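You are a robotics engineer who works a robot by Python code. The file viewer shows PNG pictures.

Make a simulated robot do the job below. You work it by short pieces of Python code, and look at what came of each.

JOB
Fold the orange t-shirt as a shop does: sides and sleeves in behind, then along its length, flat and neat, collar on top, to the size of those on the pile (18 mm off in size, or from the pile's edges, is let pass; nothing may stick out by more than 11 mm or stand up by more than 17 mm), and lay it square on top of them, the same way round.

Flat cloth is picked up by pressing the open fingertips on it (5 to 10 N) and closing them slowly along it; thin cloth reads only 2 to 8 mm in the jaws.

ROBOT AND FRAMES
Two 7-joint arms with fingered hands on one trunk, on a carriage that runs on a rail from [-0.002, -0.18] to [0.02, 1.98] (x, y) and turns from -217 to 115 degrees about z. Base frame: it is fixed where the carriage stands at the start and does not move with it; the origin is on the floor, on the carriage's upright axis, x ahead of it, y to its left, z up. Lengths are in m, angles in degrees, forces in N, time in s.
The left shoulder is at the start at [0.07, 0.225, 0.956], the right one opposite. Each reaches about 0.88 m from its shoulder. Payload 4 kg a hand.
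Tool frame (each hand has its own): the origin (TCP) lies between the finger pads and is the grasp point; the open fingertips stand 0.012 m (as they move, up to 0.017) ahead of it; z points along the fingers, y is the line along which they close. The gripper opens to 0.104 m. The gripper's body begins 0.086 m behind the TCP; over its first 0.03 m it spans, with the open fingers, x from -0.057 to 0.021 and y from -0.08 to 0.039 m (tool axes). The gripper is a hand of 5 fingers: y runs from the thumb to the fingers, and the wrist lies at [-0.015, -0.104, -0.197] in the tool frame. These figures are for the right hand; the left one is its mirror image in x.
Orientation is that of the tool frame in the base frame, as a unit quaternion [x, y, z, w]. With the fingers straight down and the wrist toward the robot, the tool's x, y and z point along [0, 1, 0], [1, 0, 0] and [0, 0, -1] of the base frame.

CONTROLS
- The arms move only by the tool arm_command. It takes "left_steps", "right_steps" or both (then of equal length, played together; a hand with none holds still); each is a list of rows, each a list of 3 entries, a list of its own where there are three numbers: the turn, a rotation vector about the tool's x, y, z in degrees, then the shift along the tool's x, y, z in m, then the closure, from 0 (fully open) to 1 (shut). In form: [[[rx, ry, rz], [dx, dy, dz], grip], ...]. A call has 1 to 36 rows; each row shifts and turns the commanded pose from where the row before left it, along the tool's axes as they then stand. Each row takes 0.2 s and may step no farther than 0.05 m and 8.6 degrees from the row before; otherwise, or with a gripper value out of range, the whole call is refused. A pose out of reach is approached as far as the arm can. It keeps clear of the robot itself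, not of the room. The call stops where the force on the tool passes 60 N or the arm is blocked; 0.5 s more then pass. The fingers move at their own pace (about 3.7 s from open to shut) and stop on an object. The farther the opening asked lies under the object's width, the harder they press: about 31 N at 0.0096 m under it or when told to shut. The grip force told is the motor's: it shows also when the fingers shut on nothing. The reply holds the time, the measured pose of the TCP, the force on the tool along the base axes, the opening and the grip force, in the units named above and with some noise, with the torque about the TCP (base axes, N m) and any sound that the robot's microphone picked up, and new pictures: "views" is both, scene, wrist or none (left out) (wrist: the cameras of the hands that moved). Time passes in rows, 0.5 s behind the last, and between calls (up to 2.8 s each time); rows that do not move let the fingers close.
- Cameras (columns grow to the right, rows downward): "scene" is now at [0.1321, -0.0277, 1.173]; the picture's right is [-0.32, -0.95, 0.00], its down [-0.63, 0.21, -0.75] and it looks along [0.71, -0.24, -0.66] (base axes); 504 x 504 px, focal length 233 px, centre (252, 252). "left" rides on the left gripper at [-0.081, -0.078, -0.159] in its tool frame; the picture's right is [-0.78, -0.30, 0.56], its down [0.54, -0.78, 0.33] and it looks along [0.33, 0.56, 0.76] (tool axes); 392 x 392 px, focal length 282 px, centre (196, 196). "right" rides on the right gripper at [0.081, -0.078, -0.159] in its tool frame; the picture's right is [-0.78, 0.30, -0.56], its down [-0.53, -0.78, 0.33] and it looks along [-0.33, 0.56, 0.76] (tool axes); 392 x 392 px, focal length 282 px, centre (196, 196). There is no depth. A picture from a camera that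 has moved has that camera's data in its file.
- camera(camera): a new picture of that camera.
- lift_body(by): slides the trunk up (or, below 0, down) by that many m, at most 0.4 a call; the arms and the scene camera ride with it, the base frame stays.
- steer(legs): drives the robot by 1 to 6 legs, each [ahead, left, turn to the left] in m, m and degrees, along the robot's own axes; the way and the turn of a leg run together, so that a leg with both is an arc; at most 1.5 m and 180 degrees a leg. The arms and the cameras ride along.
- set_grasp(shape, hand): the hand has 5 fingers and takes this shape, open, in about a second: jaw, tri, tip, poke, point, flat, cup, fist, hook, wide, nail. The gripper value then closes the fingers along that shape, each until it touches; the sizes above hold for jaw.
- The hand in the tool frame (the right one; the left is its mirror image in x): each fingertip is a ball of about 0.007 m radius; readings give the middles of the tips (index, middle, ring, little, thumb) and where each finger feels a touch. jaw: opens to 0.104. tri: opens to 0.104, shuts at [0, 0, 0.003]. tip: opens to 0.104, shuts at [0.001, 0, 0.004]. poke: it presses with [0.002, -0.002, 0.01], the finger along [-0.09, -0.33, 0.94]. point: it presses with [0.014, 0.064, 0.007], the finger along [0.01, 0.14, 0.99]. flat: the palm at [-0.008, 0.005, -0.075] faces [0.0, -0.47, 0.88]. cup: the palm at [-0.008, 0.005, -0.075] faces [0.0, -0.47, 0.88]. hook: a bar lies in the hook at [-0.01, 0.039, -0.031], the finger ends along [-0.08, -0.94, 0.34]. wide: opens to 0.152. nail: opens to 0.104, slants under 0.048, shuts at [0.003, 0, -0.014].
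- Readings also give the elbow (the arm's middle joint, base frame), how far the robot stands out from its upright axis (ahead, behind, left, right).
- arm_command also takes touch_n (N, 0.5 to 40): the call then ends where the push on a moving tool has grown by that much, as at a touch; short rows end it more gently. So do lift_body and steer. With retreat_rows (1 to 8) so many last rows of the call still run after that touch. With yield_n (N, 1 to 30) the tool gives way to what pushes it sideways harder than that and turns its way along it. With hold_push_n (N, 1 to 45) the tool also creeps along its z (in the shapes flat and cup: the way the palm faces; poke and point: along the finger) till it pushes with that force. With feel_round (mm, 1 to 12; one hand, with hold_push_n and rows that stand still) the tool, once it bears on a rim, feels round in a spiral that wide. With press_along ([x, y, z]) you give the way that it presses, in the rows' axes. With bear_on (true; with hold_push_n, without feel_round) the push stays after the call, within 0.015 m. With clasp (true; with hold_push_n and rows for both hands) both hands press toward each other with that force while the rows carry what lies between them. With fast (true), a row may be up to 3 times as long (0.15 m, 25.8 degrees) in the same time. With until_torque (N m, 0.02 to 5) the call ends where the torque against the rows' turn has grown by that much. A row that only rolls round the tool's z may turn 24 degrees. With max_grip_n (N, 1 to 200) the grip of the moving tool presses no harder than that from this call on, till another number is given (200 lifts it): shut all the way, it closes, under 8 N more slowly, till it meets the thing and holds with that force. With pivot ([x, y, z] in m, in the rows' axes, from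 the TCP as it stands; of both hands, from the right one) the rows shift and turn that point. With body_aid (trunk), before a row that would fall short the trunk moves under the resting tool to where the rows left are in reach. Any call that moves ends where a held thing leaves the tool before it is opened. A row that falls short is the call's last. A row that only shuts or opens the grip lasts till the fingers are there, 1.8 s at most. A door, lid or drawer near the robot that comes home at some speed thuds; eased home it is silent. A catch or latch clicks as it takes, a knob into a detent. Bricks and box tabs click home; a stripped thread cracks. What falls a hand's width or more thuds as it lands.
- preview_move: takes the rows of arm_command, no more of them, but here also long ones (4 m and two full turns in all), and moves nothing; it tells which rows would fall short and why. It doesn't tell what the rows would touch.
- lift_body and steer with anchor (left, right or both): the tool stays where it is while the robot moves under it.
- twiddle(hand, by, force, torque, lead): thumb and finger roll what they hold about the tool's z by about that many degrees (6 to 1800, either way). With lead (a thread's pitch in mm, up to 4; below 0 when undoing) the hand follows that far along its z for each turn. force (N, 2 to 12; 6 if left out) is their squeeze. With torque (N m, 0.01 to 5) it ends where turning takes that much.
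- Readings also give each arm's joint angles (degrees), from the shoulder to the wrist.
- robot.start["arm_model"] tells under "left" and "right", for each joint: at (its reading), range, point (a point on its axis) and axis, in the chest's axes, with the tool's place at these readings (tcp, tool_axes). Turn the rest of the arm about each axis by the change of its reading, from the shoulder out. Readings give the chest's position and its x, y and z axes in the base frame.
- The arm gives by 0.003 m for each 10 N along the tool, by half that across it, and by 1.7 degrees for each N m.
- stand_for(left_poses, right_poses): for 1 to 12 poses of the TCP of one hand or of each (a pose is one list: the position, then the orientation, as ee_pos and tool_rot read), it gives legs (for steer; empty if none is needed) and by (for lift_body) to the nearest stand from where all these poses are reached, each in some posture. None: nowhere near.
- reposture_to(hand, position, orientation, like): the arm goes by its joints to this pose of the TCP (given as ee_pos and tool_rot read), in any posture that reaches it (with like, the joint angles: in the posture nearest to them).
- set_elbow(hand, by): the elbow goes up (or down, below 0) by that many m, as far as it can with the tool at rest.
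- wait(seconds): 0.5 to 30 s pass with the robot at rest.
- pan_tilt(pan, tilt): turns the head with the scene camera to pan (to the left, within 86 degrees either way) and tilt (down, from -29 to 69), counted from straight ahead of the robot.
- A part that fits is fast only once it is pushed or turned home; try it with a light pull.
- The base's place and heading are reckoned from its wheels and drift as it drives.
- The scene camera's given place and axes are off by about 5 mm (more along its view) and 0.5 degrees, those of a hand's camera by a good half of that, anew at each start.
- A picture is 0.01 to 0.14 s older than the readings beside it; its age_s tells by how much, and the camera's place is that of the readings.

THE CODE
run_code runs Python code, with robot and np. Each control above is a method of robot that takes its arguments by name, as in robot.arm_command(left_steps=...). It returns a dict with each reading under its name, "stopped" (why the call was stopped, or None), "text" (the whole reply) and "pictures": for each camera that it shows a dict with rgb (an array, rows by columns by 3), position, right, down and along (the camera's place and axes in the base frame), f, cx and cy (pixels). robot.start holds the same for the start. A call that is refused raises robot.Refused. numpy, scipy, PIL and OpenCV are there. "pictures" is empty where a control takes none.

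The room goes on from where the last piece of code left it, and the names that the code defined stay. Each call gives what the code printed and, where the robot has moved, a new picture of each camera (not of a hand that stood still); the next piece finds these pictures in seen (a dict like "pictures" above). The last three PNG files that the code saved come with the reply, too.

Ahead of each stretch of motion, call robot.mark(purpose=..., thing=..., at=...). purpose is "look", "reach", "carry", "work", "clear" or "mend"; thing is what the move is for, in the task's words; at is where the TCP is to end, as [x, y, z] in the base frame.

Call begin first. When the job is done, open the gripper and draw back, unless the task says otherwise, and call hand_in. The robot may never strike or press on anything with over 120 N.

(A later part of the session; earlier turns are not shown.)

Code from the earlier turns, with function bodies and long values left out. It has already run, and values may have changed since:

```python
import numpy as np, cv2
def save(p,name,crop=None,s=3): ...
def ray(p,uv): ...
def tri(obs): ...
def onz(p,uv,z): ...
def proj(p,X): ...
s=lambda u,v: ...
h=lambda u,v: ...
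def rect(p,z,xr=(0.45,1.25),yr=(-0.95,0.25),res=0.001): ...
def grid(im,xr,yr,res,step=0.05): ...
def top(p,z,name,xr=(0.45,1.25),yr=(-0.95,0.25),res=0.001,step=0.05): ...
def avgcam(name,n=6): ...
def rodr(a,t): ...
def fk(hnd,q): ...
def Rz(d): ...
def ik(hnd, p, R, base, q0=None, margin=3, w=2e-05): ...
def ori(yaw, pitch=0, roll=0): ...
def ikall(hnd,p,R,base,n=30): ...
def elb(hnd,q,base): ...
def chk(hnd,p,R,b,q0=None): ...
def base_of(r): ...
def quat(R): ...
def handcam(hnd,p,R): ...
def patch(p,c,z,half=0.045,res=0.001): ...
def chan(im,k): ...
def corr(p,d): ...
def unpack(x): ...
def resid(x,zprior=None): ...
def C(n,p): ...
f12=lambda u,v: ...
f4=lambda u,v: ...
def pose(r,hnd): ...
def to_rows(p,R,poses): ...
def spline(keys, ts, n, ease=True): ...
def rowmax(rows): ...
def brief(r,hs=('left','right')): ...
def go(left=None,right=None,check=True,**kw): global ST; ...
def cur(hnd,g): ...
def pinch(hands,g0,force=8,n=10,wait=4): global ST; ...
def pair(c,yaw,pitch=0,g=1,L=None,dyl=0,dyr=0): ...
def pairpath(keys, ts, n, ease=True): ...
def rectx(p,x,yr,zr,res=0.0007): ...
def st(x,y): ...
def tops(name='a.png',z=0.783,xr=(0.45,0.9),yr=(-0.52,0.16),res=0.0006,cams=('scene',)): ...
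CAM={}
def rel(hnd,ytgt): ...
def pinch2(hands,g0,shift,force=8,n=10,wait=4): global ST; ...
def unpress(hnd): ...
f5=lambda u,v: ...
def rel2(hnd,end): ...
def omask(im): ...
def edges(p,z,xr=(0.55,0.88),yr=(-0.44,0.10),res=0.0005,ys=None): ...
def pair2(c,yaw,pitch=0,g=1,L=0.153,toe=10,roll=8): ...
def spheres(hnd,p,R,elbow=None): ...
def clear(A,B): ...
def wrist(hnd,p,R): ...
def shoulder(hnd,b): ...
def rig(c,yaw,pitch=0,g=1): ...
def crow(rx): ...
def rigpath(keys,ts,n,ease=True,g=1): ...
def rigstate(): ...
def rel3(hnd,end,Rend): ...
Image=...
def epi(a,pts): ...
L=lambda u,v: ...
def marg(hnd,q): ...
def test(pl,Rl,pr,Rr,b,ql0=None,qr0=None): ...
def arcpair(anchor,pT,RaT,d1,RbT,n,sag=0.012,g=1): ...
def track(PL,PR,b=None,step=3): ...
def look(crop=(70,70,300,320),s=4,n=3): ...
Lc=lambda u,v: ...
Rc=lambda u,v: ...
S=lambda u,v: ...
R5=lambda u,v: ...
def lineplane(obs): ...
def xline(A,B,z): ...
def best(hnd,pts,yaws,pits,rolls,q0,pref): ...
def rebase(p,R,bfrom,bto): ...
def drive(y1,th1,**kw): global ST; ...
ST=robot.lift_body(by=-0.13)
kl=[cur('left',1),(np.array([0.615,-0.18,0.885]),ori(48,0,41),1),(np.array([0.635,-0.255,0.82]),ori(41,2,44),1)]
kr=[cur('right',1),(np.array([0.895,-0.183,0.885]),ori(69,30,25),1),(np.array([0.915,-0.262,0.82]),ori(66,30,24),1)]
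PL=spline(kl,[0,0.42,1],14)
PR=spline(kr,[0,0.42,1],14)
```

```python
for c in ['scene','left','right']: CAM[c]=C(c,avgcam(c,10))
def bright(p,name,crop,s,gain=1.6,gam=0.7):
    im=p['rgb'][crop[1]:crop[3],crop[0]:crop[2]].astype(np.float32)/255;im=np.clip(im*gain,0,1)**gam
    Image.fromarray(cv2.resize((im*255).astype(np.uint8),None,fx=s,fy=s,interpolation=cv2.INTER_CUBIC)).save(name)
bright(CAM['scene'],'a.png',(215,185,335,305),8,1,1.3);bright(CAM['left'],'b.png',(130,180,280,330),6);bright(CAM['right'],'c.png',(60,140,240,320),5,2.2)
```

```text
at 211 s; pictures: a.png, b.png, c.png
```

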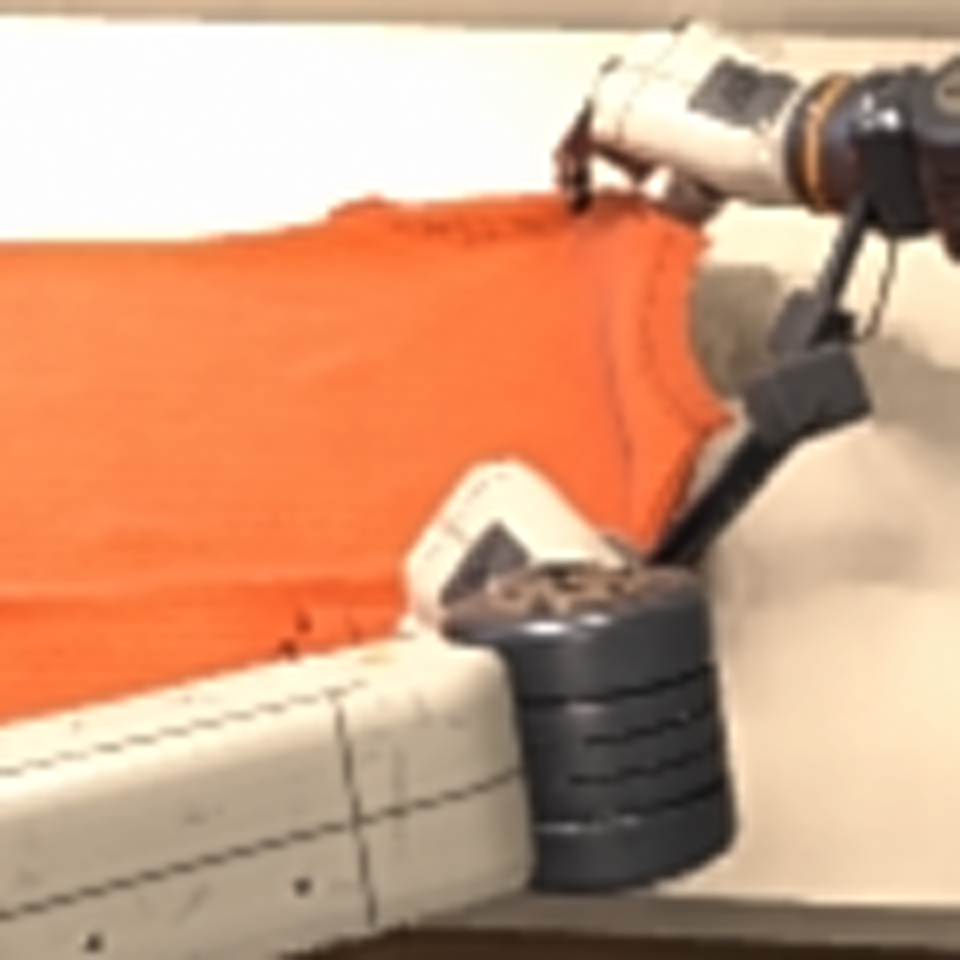

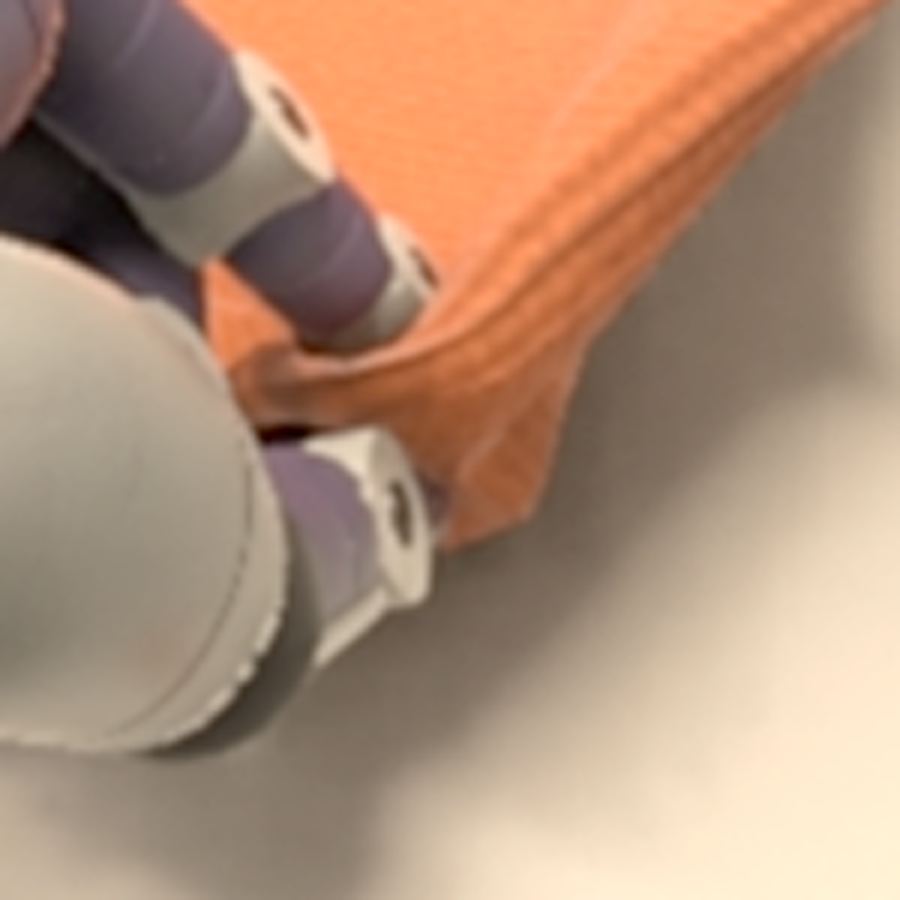

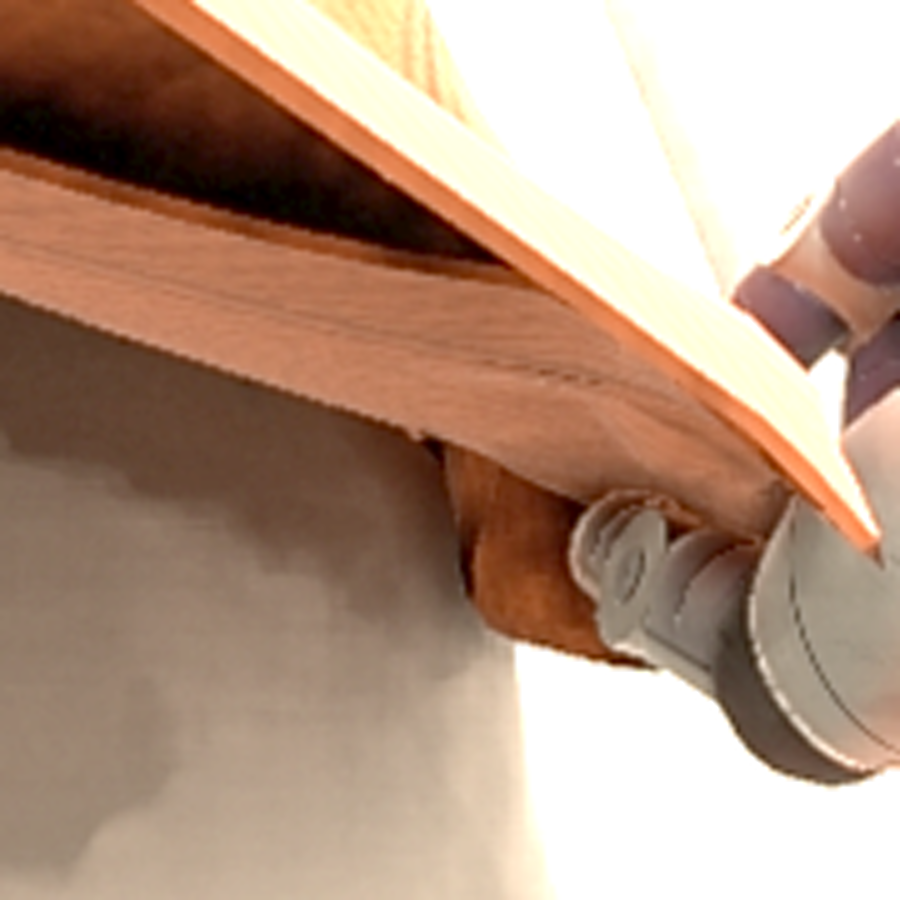

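```python
for uv in [(530,515),(450,548),(580,350),(555,420)]: print('near',uv,[onz(CAM['left'],(130+uv[0]/6,180+uv[1]/6),z).round(3) for z in (0.782,0.795)])
for uv in [(490,625),(470,590),(445,455),(640,665)]: print('far',uv,[onz(CAM['right'],(60+uv[0]/5,140+uv[1]/5),z).round(3) for z in (0.782,0.795)])
tops(cams=('scene','left'),xr=(0.5,1.05),yr=(-0.36,0.22),res=0.0006,z=0.783)
Rl=pose(ST,'left')[1];pl=pose(ST,'left')[0]
print([ (pl+Rl@np.array(t)).round(3) for t in ST['left_fingertips']])
```

```text
near (530, 515) [array([ 0.65 , -0.269,  0.782]), array([ 0.643, -0.269,  0.795])]
near (450, 548) [array([ 0.641, -0.261,  0.782]), array([ 0.634, -0.262,  0.795])]
near (580, 350) [array([ 0.677, -0.267,  0.782]), array([ 0.668, -0.267,  0.795])]
near (555, 420) [array([ 0.665, -0.267,  0.782]), array([ 0.657, -0.267,  0.795])]
far (490, 625) [array([ 0.927, -0.263,  0.782]), array([ 0.901, -0.271,  0.795])]
far (470, 590) [array([ 0.924, -0.257,  0.782]), array([ 0.898, -0.267,  0.795])]
far (445, 455) [array([ 0.929, -0.234,  0.782]), array([ 0.902, -0.246,  0.795])]
far (640, 665) [array([ 0.981, -0.265,  0.782]), array([ 0.947, -0.273,  0.795])]
[array([ 0.638, -0.258,  0.819]), array([ 0.602, -0.223,  0.856]), array([ 0.59 , -0.211,  0.85 ]), array([ 0.581, -0.203,  0.845]), array([ 0.629, -0.254,  0.812])]
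at 211 s; pictures: a.png, b.png
```

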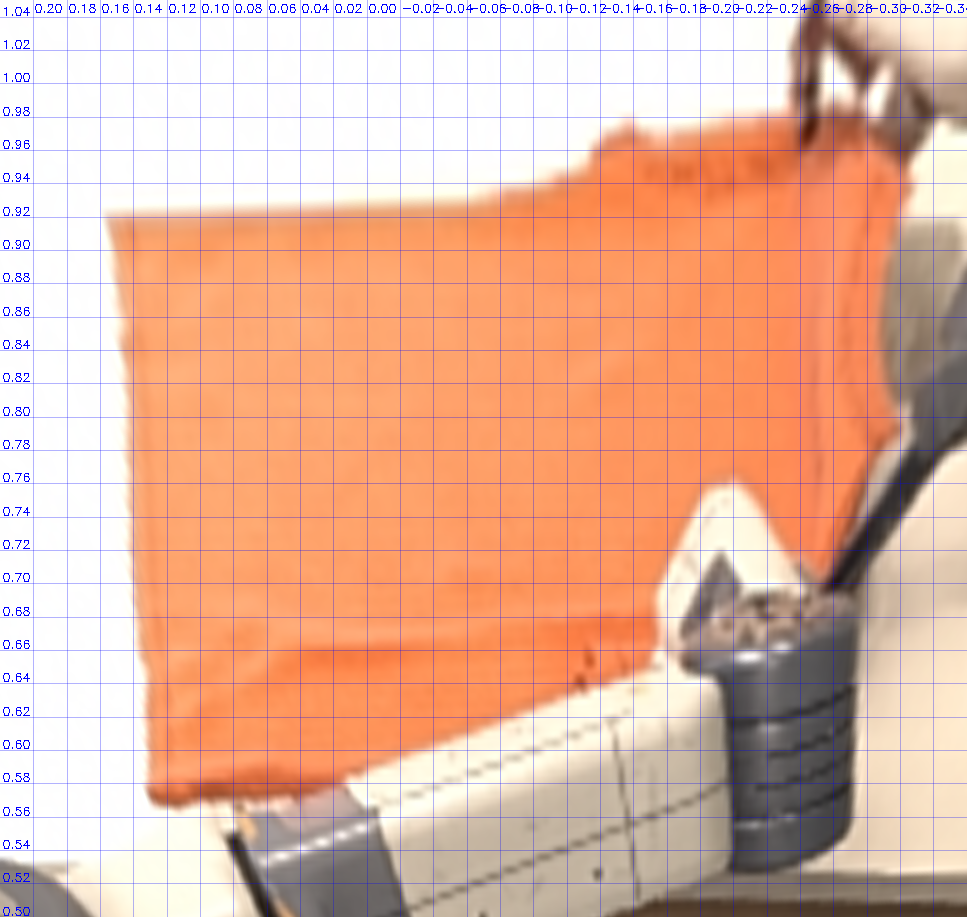

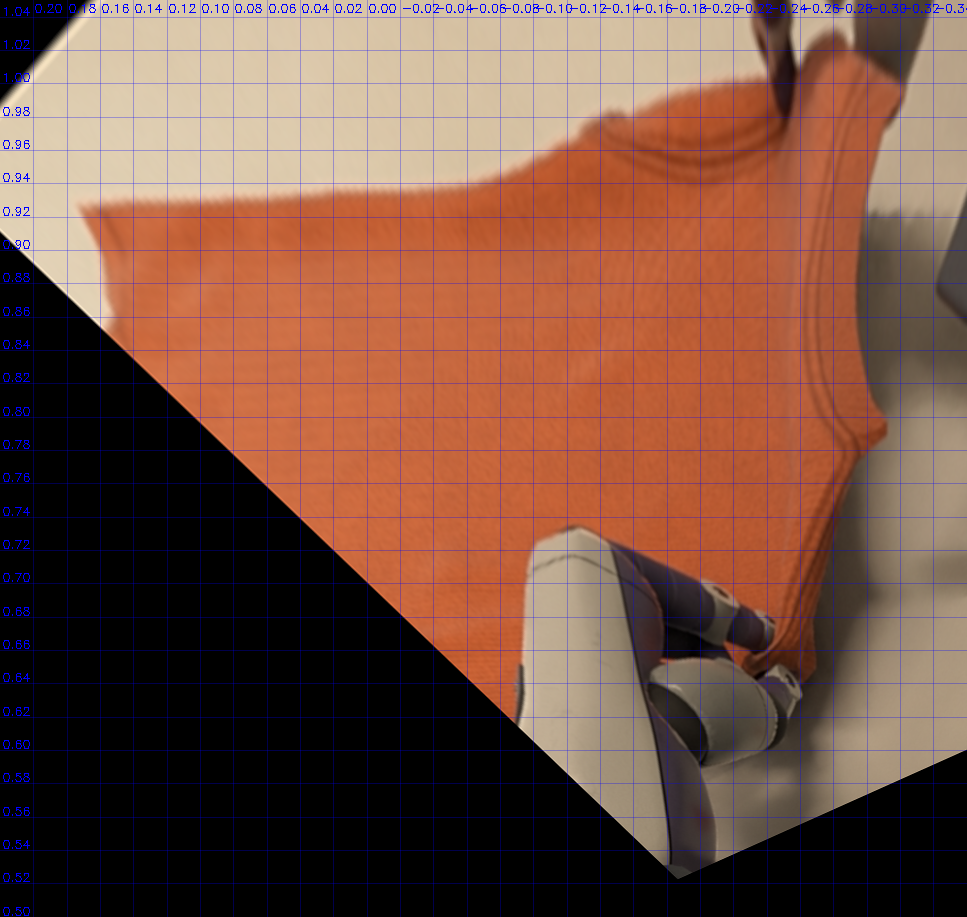

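```python
p,R=pose(ST,'left')
robot.mark(purpose='clear',thing='orange t-shirt',at=[0.58,0.10,0.92])
P=[(p,R,0.8),(p,R,0.6),(p+[0,-0.002,0],R,0.45),(p+[0,-0.004,0.002],R,0.45)]
P+=spline([P[-1],(p+[-0.01,-0.01,0.06],ori(38,2,38),0.45),(np.array([0.59,-0.08,0.93]),ori(20,2,18),0.5),(np.array([0.58,0.10,0.92]),ori(3,0,0),0.52)],[0,0.22,0.6,1],20)
track(P,[cur('right',1)]*len(P),step=6)
go(left=P);brief(ST);look(crop=(120,130,380,350),n=3)
tops(cams=('scene',),xr=(0.5,1.05),yr=(-0.36,0.22),res=0.0006,z=0.783)
```

```text
5 [ 74. -17. -91.  71.  21. -69. 132.] 0.0 [ 63.  31. -28.  27. 103. -43. -94.] 0.0 0.066 0.793
11 [ 84.  -9. -86.  81.  38. -75. 112.] 0.0 [ 63.  31. -28.  27. 103. -43. -94.] 0.0 0.111 0.793
17 [ 90.  18. -83.  93.  57. -73.  74.] 0.0 [ 63.  31. -28.  27. 103. -43. -94.] 0.0 0.286 0.793
23 [ 91.  28. -85.  90.  64. -69.  47.] 0.0 [ 63.  31. -28.  27. 103. -43. -94.] 0.0 0.367 0.793
t 217.3 stopped: None base [-0.0022, -0.1778, 21.4] 1.0767
left [0.5797 0.1004 0.9216] yaw 2.9 z [-0.006  0.006 -1.   ] F [0.2, -0.3, -0.2] T [0.03, 0.0, 0.03] w 0.0504 gf 0.1 q [94.1, 27.8, -88.6, 89.0, 67.1, -67.3, 47.5]
    tips [[0.0002, 0.0316, 0.0039], [0.0087, -0.004, -0.046], [0.0247, -0.0074, -0.0552], [0.0369, -0.0087, -0.0625], [0.0001, -0.0329, 0.0032]]
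right [ 0.9146 -0.2625  0.8198] yaw 66.2 z [ 0.558  0.25  -0.791] F [-0.1, 0.4, -0.2] T [0.0, -0.02, -0.02] w 0.0105 gf 11.0 q [63.6, 30.7, -28.3, 25.7, 103.2, -43.4, -94.9]
    tips [[0.0025, 0.0069, 0.0023], [-0.0073, -0.0023, -0.0581], [-0.0255, -0.0035, -0.0668], [-0.0374, -0.0049, -0.0705], [0.0018, -0.0069, 0.0013]]
at 217 s; pictures: scene, left, b.png, c.png, a.png
```

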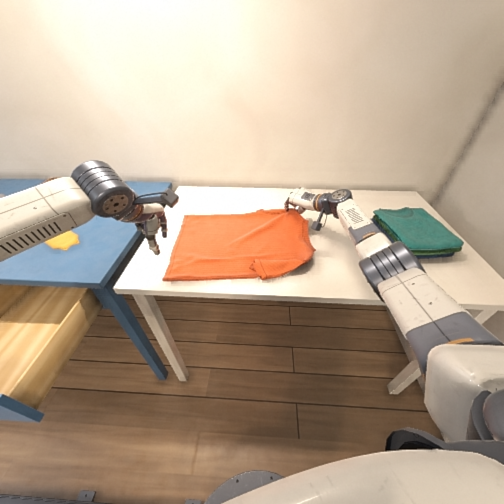

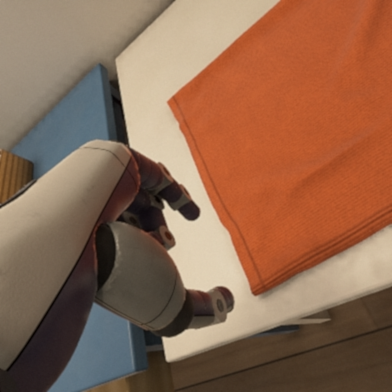

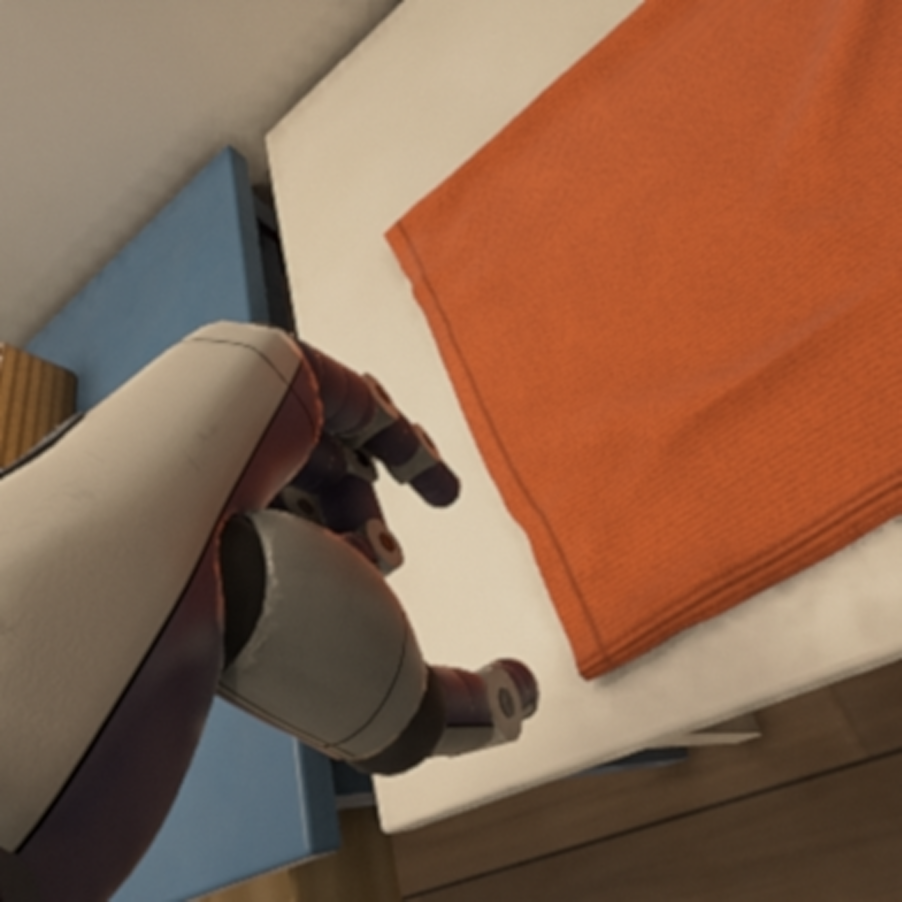

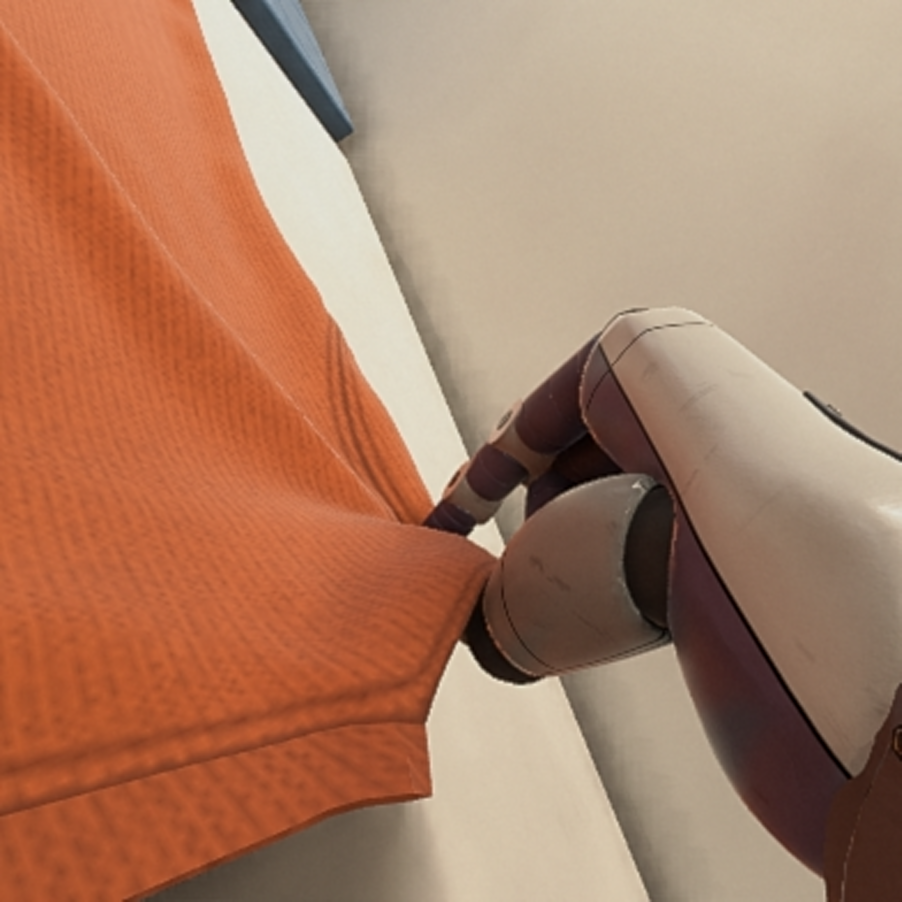

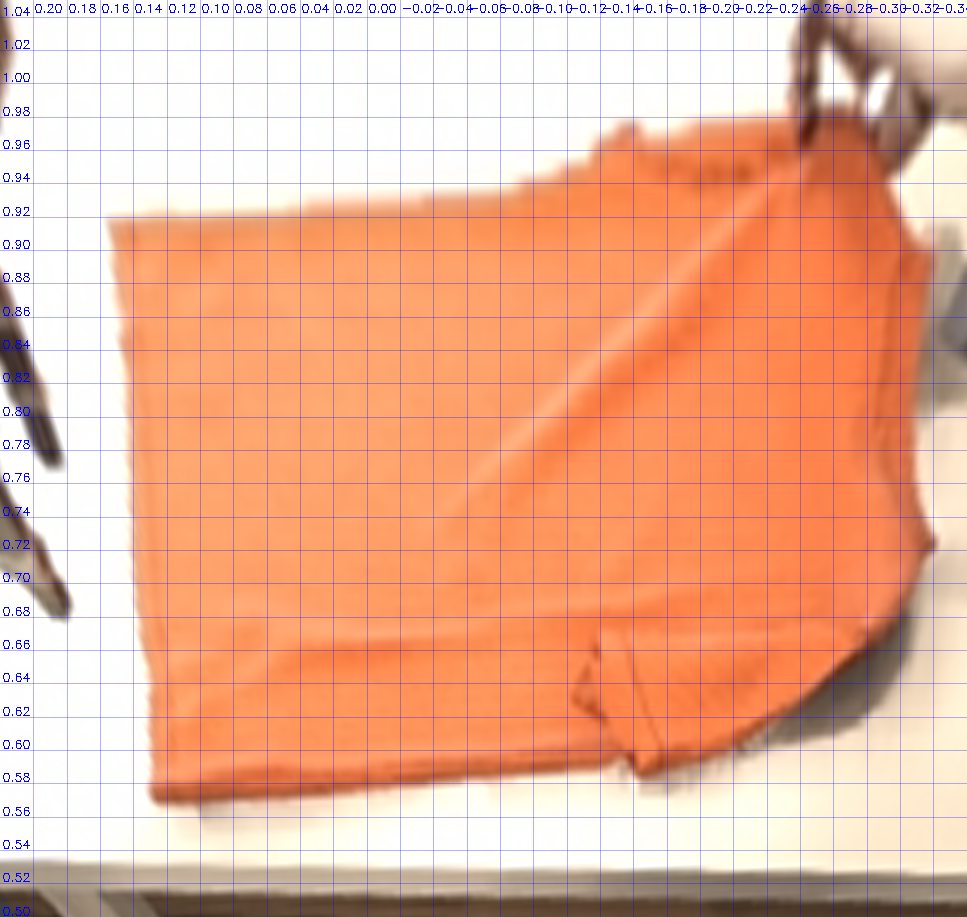

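```python
tg=np.array([0.665,-0.135,0.875])
robot.mark(purpose='mend',thing='orange t-shirt sleeve',at=tg.tolist())
P=spline([cur('left',0.52),(tg,ori(-15,8,8),0.6)],[0,1],12)
track(P,[cur('right',1)]*len(P),step=6)
go(left=P);brief(ST,('left',))
for c in ['scene','left']: CAM[c]=C(c,avgcam(c,6))
save(CAM['left'],'a.png',s=2.6);bright(CAM['scene'],'b.png',(230,225,330,305),9,1,1.3)
```

```text
5 [ 90.  14. -88.  81.  64. -59.  47.] 0.0 [ 62.  32. -29.  28. 103. -43. -93.] 0.0 0.265 0.794
11 [ 86.  -2. -88.  65.  65. -49.  40.] 0.0 [ 62.  32. -29.  28. 103. -43. -93.] 0.0 0.137 0.794
t 220.1 stopped: None base [-0.0022, -0.1778, 21.4] 1.0784
left [ 0.6655 -0.1355  0.8754] yaw -15.0 z [ 0.099 -0.17  -0.98 ] F [0.1, -0.1, -0.3] T [0.0, -0.01, 0.01] w 0.042 gf 0.0 q [85.6, -2.0, -87.8, 63.9, 65.3, -48.0, 39.2]
    tips [[0.0007, 0.0283, 0.0034], [0.0087, -0.004, -0.046], [0.0247, -0.0074, -0.0552], [0.0369, -0.0087, -0.0625], [0.0001, -0.0282, 0.0025]]
at 220 s; pictures: scene, left, a.png, b.png
```

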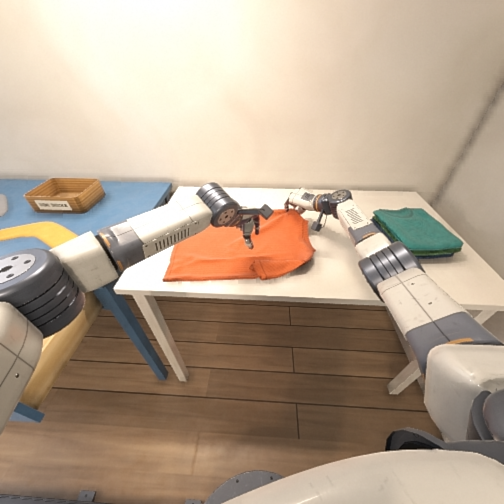

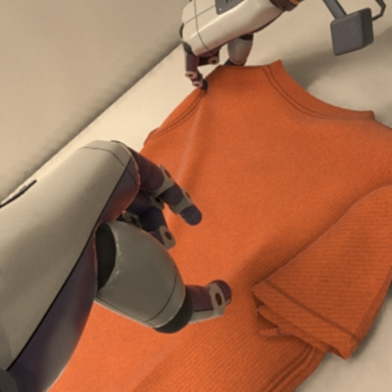

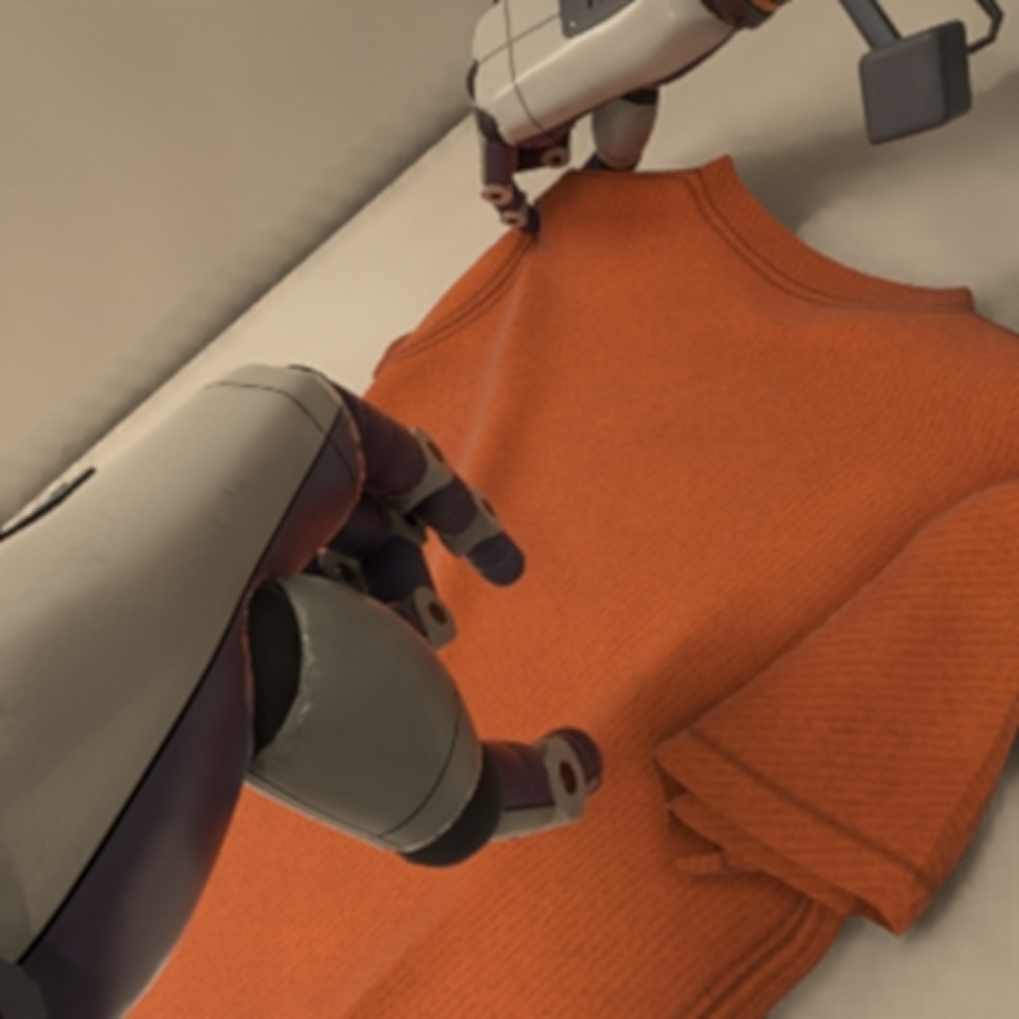

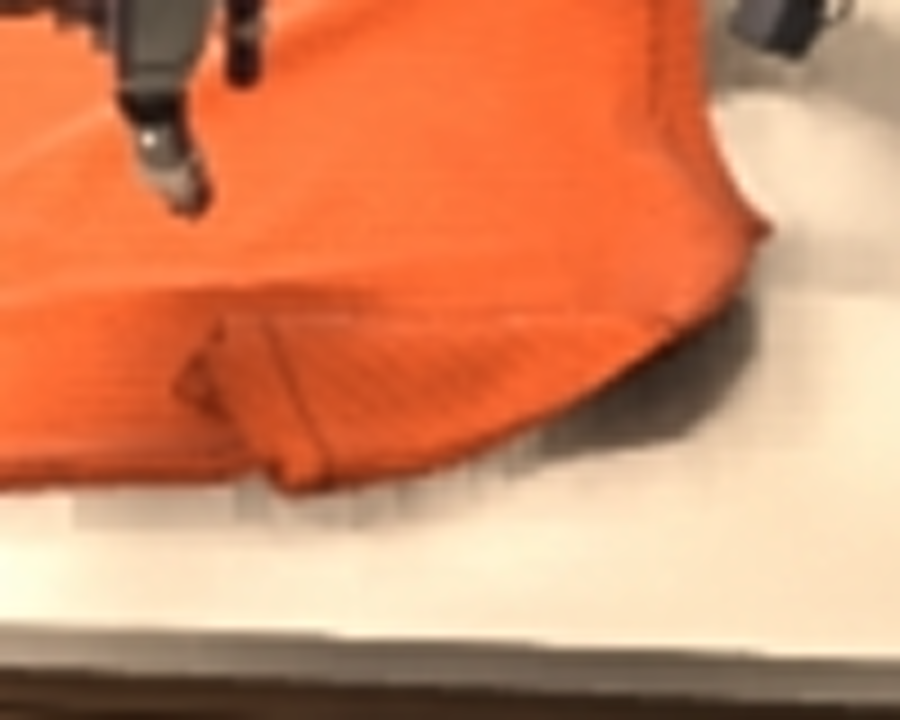

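```python
L=lambda u,v:(CAM['left'],(u/2.6,v/2.6));S=lambda u,v:(CAM['scene'],(230+u/9,225+v/9))
for nm,a,b_ in [('tip',L(655,750),S(222,320)),('stitch',L(692,728),S(262,320)),('foldcorner',L(900,935),S(290,493)),('stitch2',L(927,878),S(332,480)),('low',L(678,863),S(175,388)),('collar',L(970,290),S(770,230))]:
    X,e=tri([a,b_]);print(nm,X.round(4),round(e[0],4))
sc=[S(262,320),S(600,318)];ll=[L(692,728),L(930,520)]
def xline_y(A,B,y):
    (n1,o1),(n2,o2)=lineplane(A),lineplane(B)
    return np.linalg.solve(np.array([n1,n2,[0,1,0]]),[n1@o1,n2@o2,y]).round(4)
print([xline_y(sc,ll,y) for y in (-0.16,-0.19,-0.22,-0.25)])
print(CAM['left']['position'],CAM['scene']['position'])
save(CAM['left'],'a.png',crop=(230,230,392,392),s=6)
```

```text
tip [ 0.6619 -0.1379  0.7876] 0.0007
stitch [ 0.6579 -0.1522  0.7918] 0.0005
foldcorner [ 0.583  -0.1619  0.7861] 0.0016
stitch2 [ 0.5889 -0.1763  0.7863] 0.0009
low [ 0.6309 -0.1227  0.7845] 0.0009
collar [ 0.7254 -0.3419  0.7814] 0.0005
[array([ 0.6582, -0.16  ,  0.7918]), array([ 0.6586, -0.19  ,  0.7928]), array([ 0.659 , -0.22  ,  0.7938]), array([ 0.6594, -0.25  ,  0.7949])]
[ 0.55609974 -0.16433247  1.02813882] [ 0.12655259 -0.15611346  1.30225695]
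at 220 s; pictures: a.png
```

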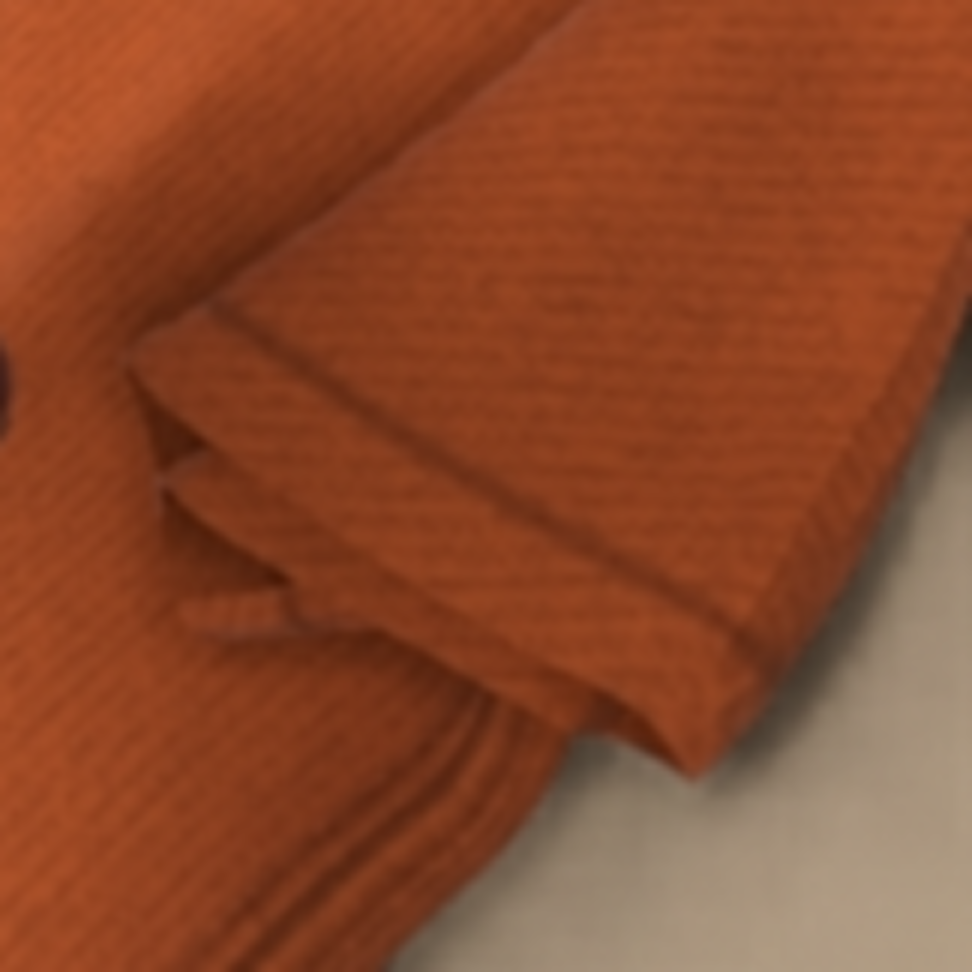

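```python
Rs=ori(-25,5,5)
keys=[cur('left',0.6),(np.array([0.684,-0.16,0.815]),Rs,0.88),(np.array([0.678,-0.162,0.794]),Rs,0.9)]
P=spline(keys,[0,0.65,1],8)
sw=[(np.array(p),Rs,0.9) for p in [(0.678,-0.162,0.794),(0.64,-0.16,0.7935),(0.60,-0.166,0.7935),(0.565,-0.182,0.793),(0.538,-0.205,0.793)]]
P+=spline(sw,np.linspace(0,1,5),14)
P+=spline([sw[-1],(np.array([0.525,-0.208,0.83]),Rs,0.8),(np.array([0.56,-0.13,0.89]),ori(-15,5,5),0.6)],[0,0.35,1],9)
track(P,[cur('right',1)]*len(P),step=6)
robot.mark(purpose='mend',thing='orange t-shirt sleeve',at=[0.538,-0.205,0.793])
go(left=P);brief(ST,('left',))
for c in ['scene','left']: CAM[c]=C(c,avgcam(c,4))
save(CAM['left'],'a.png',s=2.6);bright(CAM['scene'],'b.png',(160,190,330,315),6,1,1.3)
```

```text
5 [ 79. -12. -86.  45.  73. -44.  14.] 0.0 [ 62.  31. -28.  28. 103. -43. -94.] 0.0 0.099 0.792
11 [ 78.  -5. -89.  62.  65. -45.  28.] 0.0 [ 62.  31. -28.  28. 103. -43. -94.] 0.0 0.11 0.78
17 [ 76.   1. -90.  83.  51. -52.  46.] 0.0 [ 62.  31. -28.  28. 103. -43. -94.] 0.0 0.133 0.779
23 [ 76.   1. -89.  91.  48. -58.  53.] 0.0 [ 62.  31. -28.  28. 103. -43. -94.] 0.0 0.117 0.794
29 [ 83.   7. -84.  93.  53. -65.  55.] 0.0 [ 62.  31. -28.  28. 103. -43. -94.] 0.0 0.172 0.794
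30 [ 84.   8. -83.  93.  54. -65.  54.] 0.0 [ 62.  31. -28.  28. 103. -43. -94.] 0.0 0.18 0.794
t 223.6 stopped: stopped in row 13 (left hand): the held thing left the tool; the commanded pose is now the measured one base [-0.0022, -0.1778, 21.4] 1.0784
left [ 0.6379 -0.16    0.7947] yaw -24.8 z [ 0.043 -0.117 -0.992] F [1.4, -0.4, 1.3] T [0.01, 0.01, 0.0] w 0.0105 gf 0.2 q [77.9, -4.0, -89.5, 62.8, 64.3, -45.3, 28.9]
    tips [[0.0001, 0.0119, 0.0039], [0.0095, -0.0037, -0.0475], [0.0256, -0.0071, -0.0564], [0.0359, -0.008, -0.0625], [0.0001, -0.0138, 0.0033]]
at 224 s; pictures: scene, left, a.png, b.png
```

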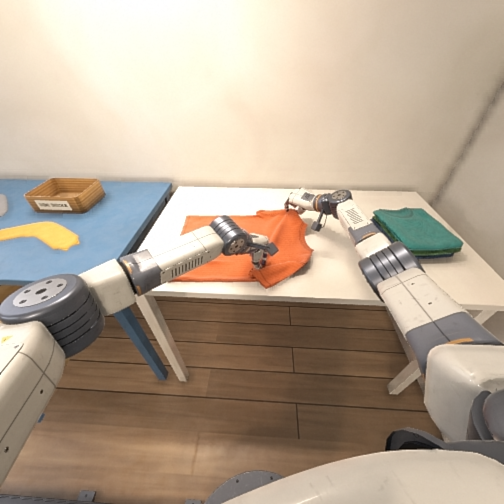

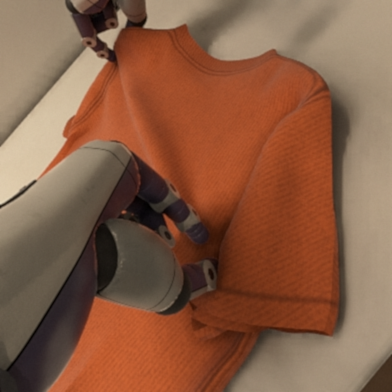

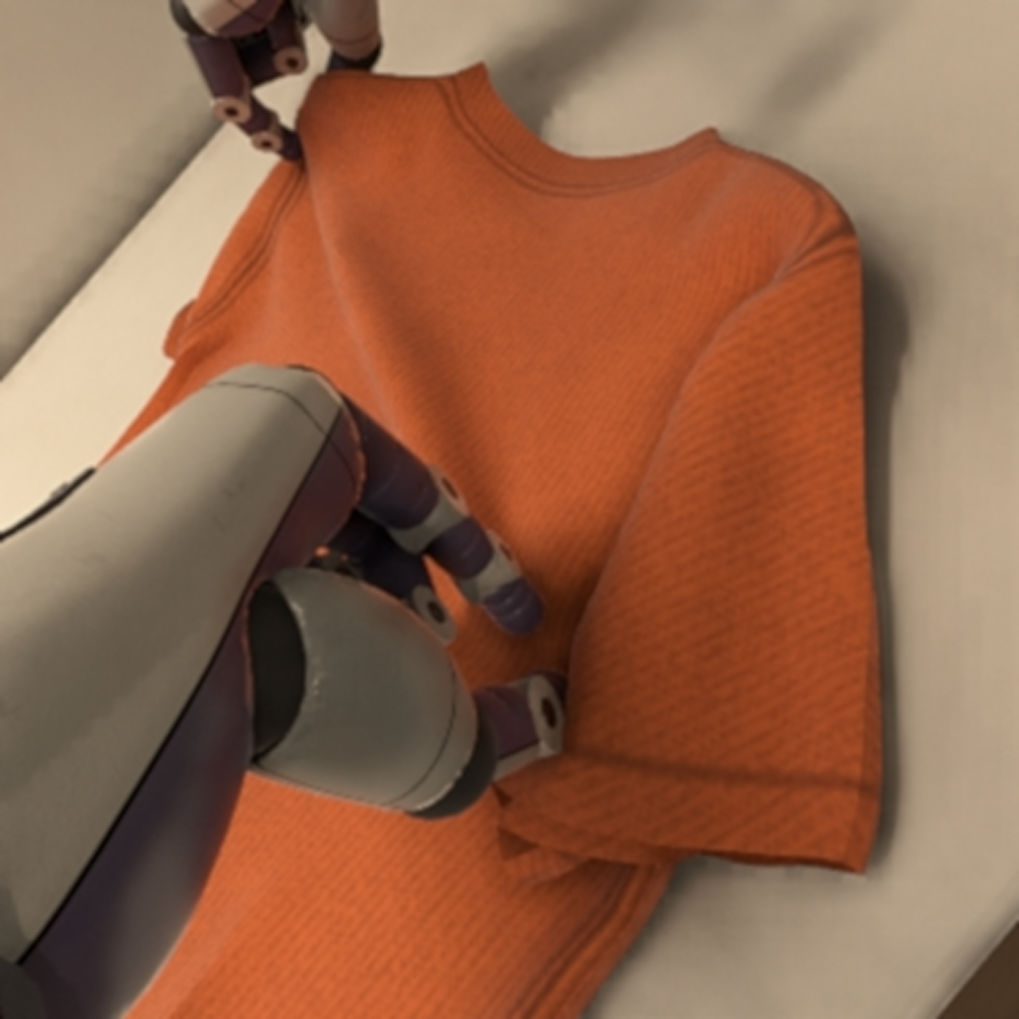

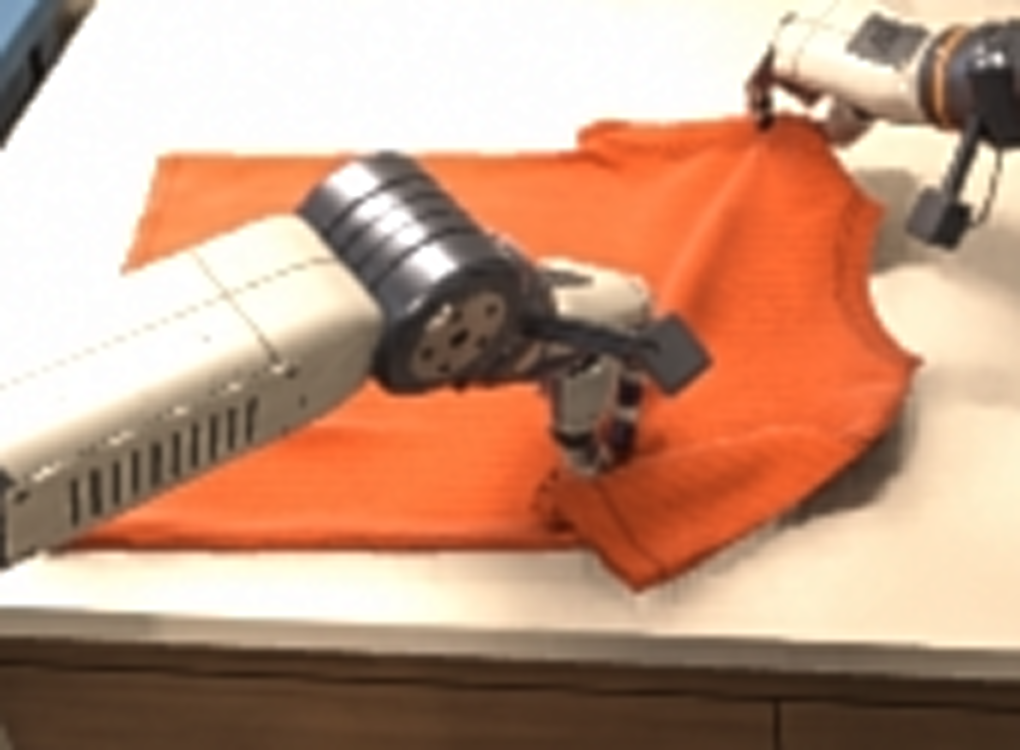

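```python
sw=[cur('left',0.9)]+[(np.array(p),Rs,0.9) for p in [(0.60,-0.166,0.7948),(0.565,-0.182,0.794),(0.536,-0.203,0.7935)]]
P=spline(sw,np.linspace(0,1,4),11)
P+=spline([sw[-1],(np.array([0.53,-0.198,0.83]),Rs,0.8),(np.array([0.56,-0.13,0.89]),ori(-15,5,5),0.6)],[0,0.35,1],9)
robot.mark(purpose='mend',thing='orange t-shirt sleeve',at=[0.536,-0.203,0.7935])
go(left=P);brief(ST,('left',))
for c in ['scene','left']: CAM[c]=C(c,avgcam(c,4))
save(CAM['left'],'a.png',s=2.6);bright(CAM['scene'],'b.png',(160,190,330,315),6,1,1.3)
```

```text
t 228.2 stopped: None base [-0.0022, -0.1778, 21.4] 1.0784
left [ 0.5604 -0.1301  0.8898] yaw -14.8 z [ 0.065 -0.111 -0.992] F [0.1, -0.2, -0.4] T [0.0, -0.02, 0.01] w 0.0402 gf 0.1 q [84.7, 8.4, -84.5, 92.6, 54.9, -63.8, 55.1]
    tips [[-0.0004, 0.0278, 0.0041], [0.0095, -0.0037, -0.0475], [0.0256, -0.0071, -0.0564], [0.0359, -0.008, -0.0625], [0.0001, -0.0293, 0.0028]]
at 228 s; pictures: scene, left, a.png, b.png
```

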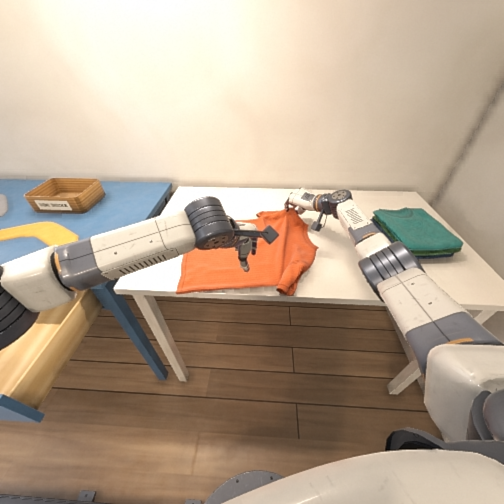

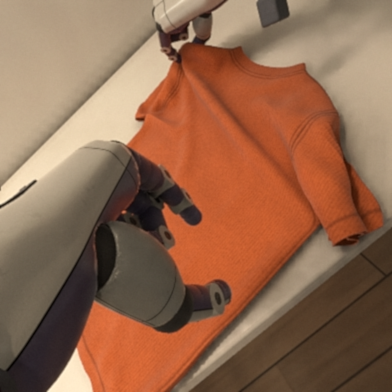

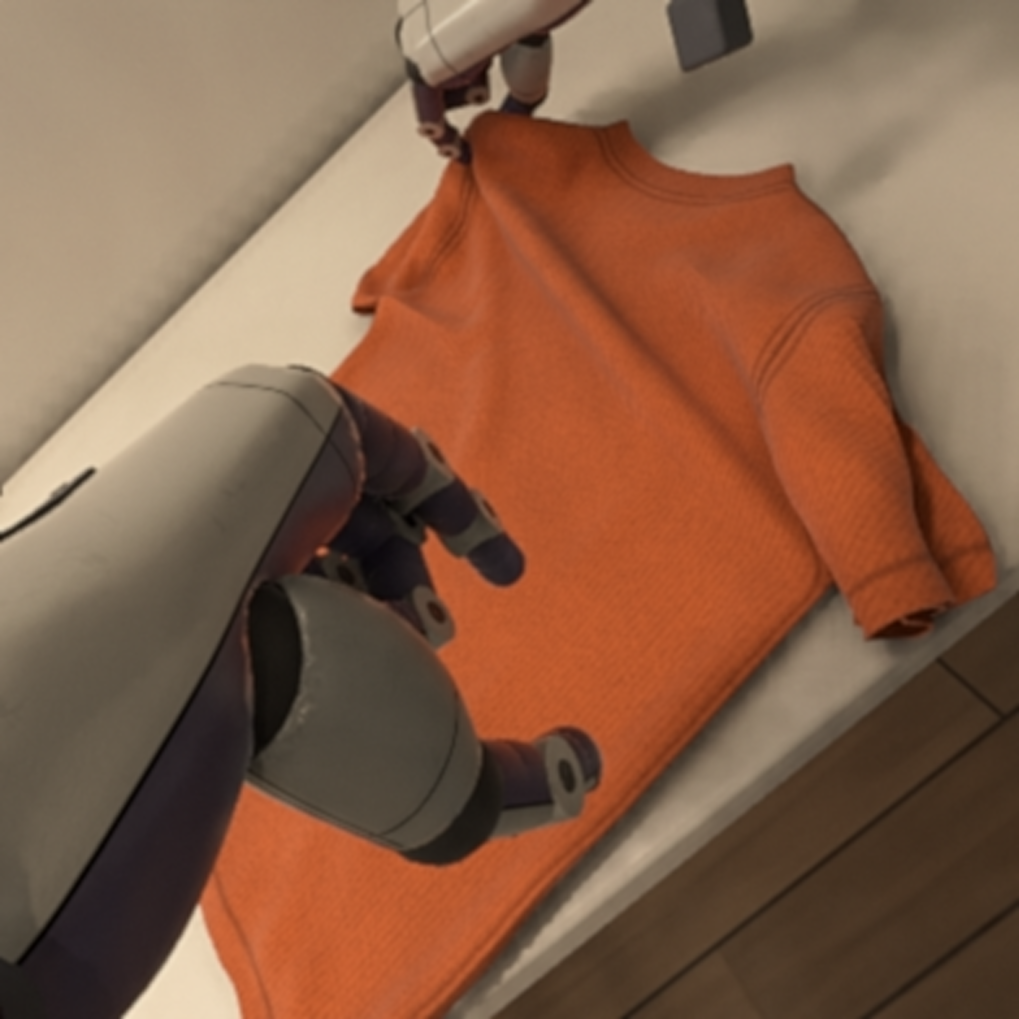

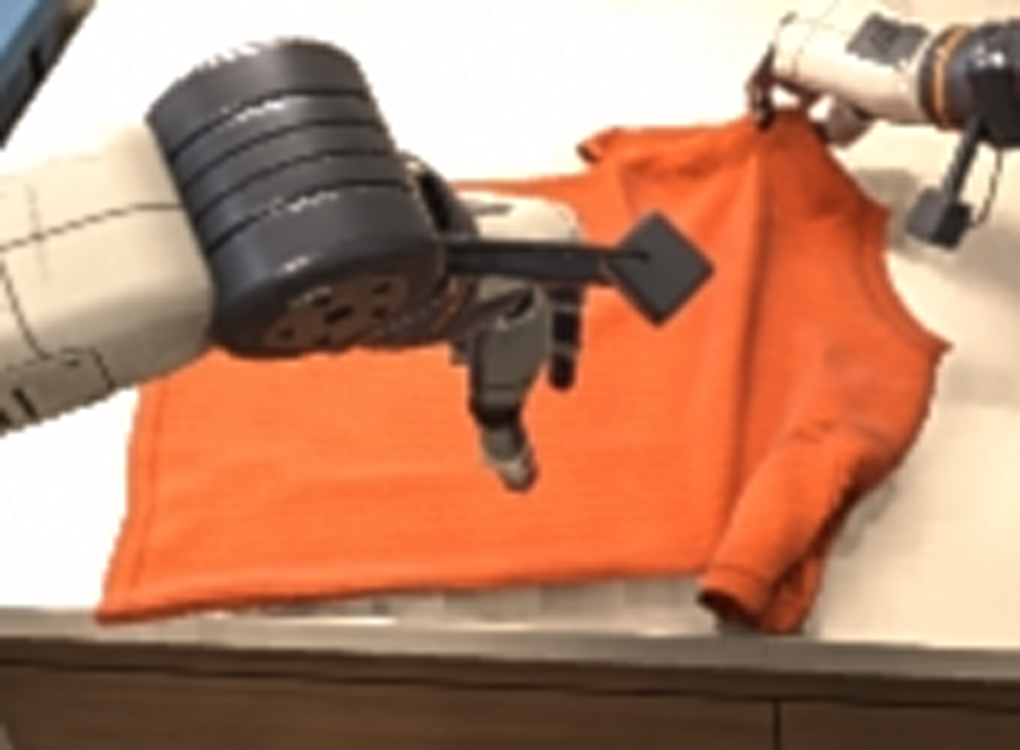

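```python
for c in ['scene','left','right']: CAM[c]=C(c,avgcam(c,10))
bright(CAM['left'],'a.png',(272,85,392,260),6,1.4,0.9)
Image.fromarray(grid(rect(CAM['left'],0.785,(0.48,1.02),(-0.40,0.16),0.00055),(0.48,1.02),(-0.40,0.16),0.00055,0.02)).save('b.png')
bright(CAM['scene'],'c.png',(260,240,325,305),14,1,1.3)
```

```text
at 228 s; pictures: a.png, b.png, c.png
```

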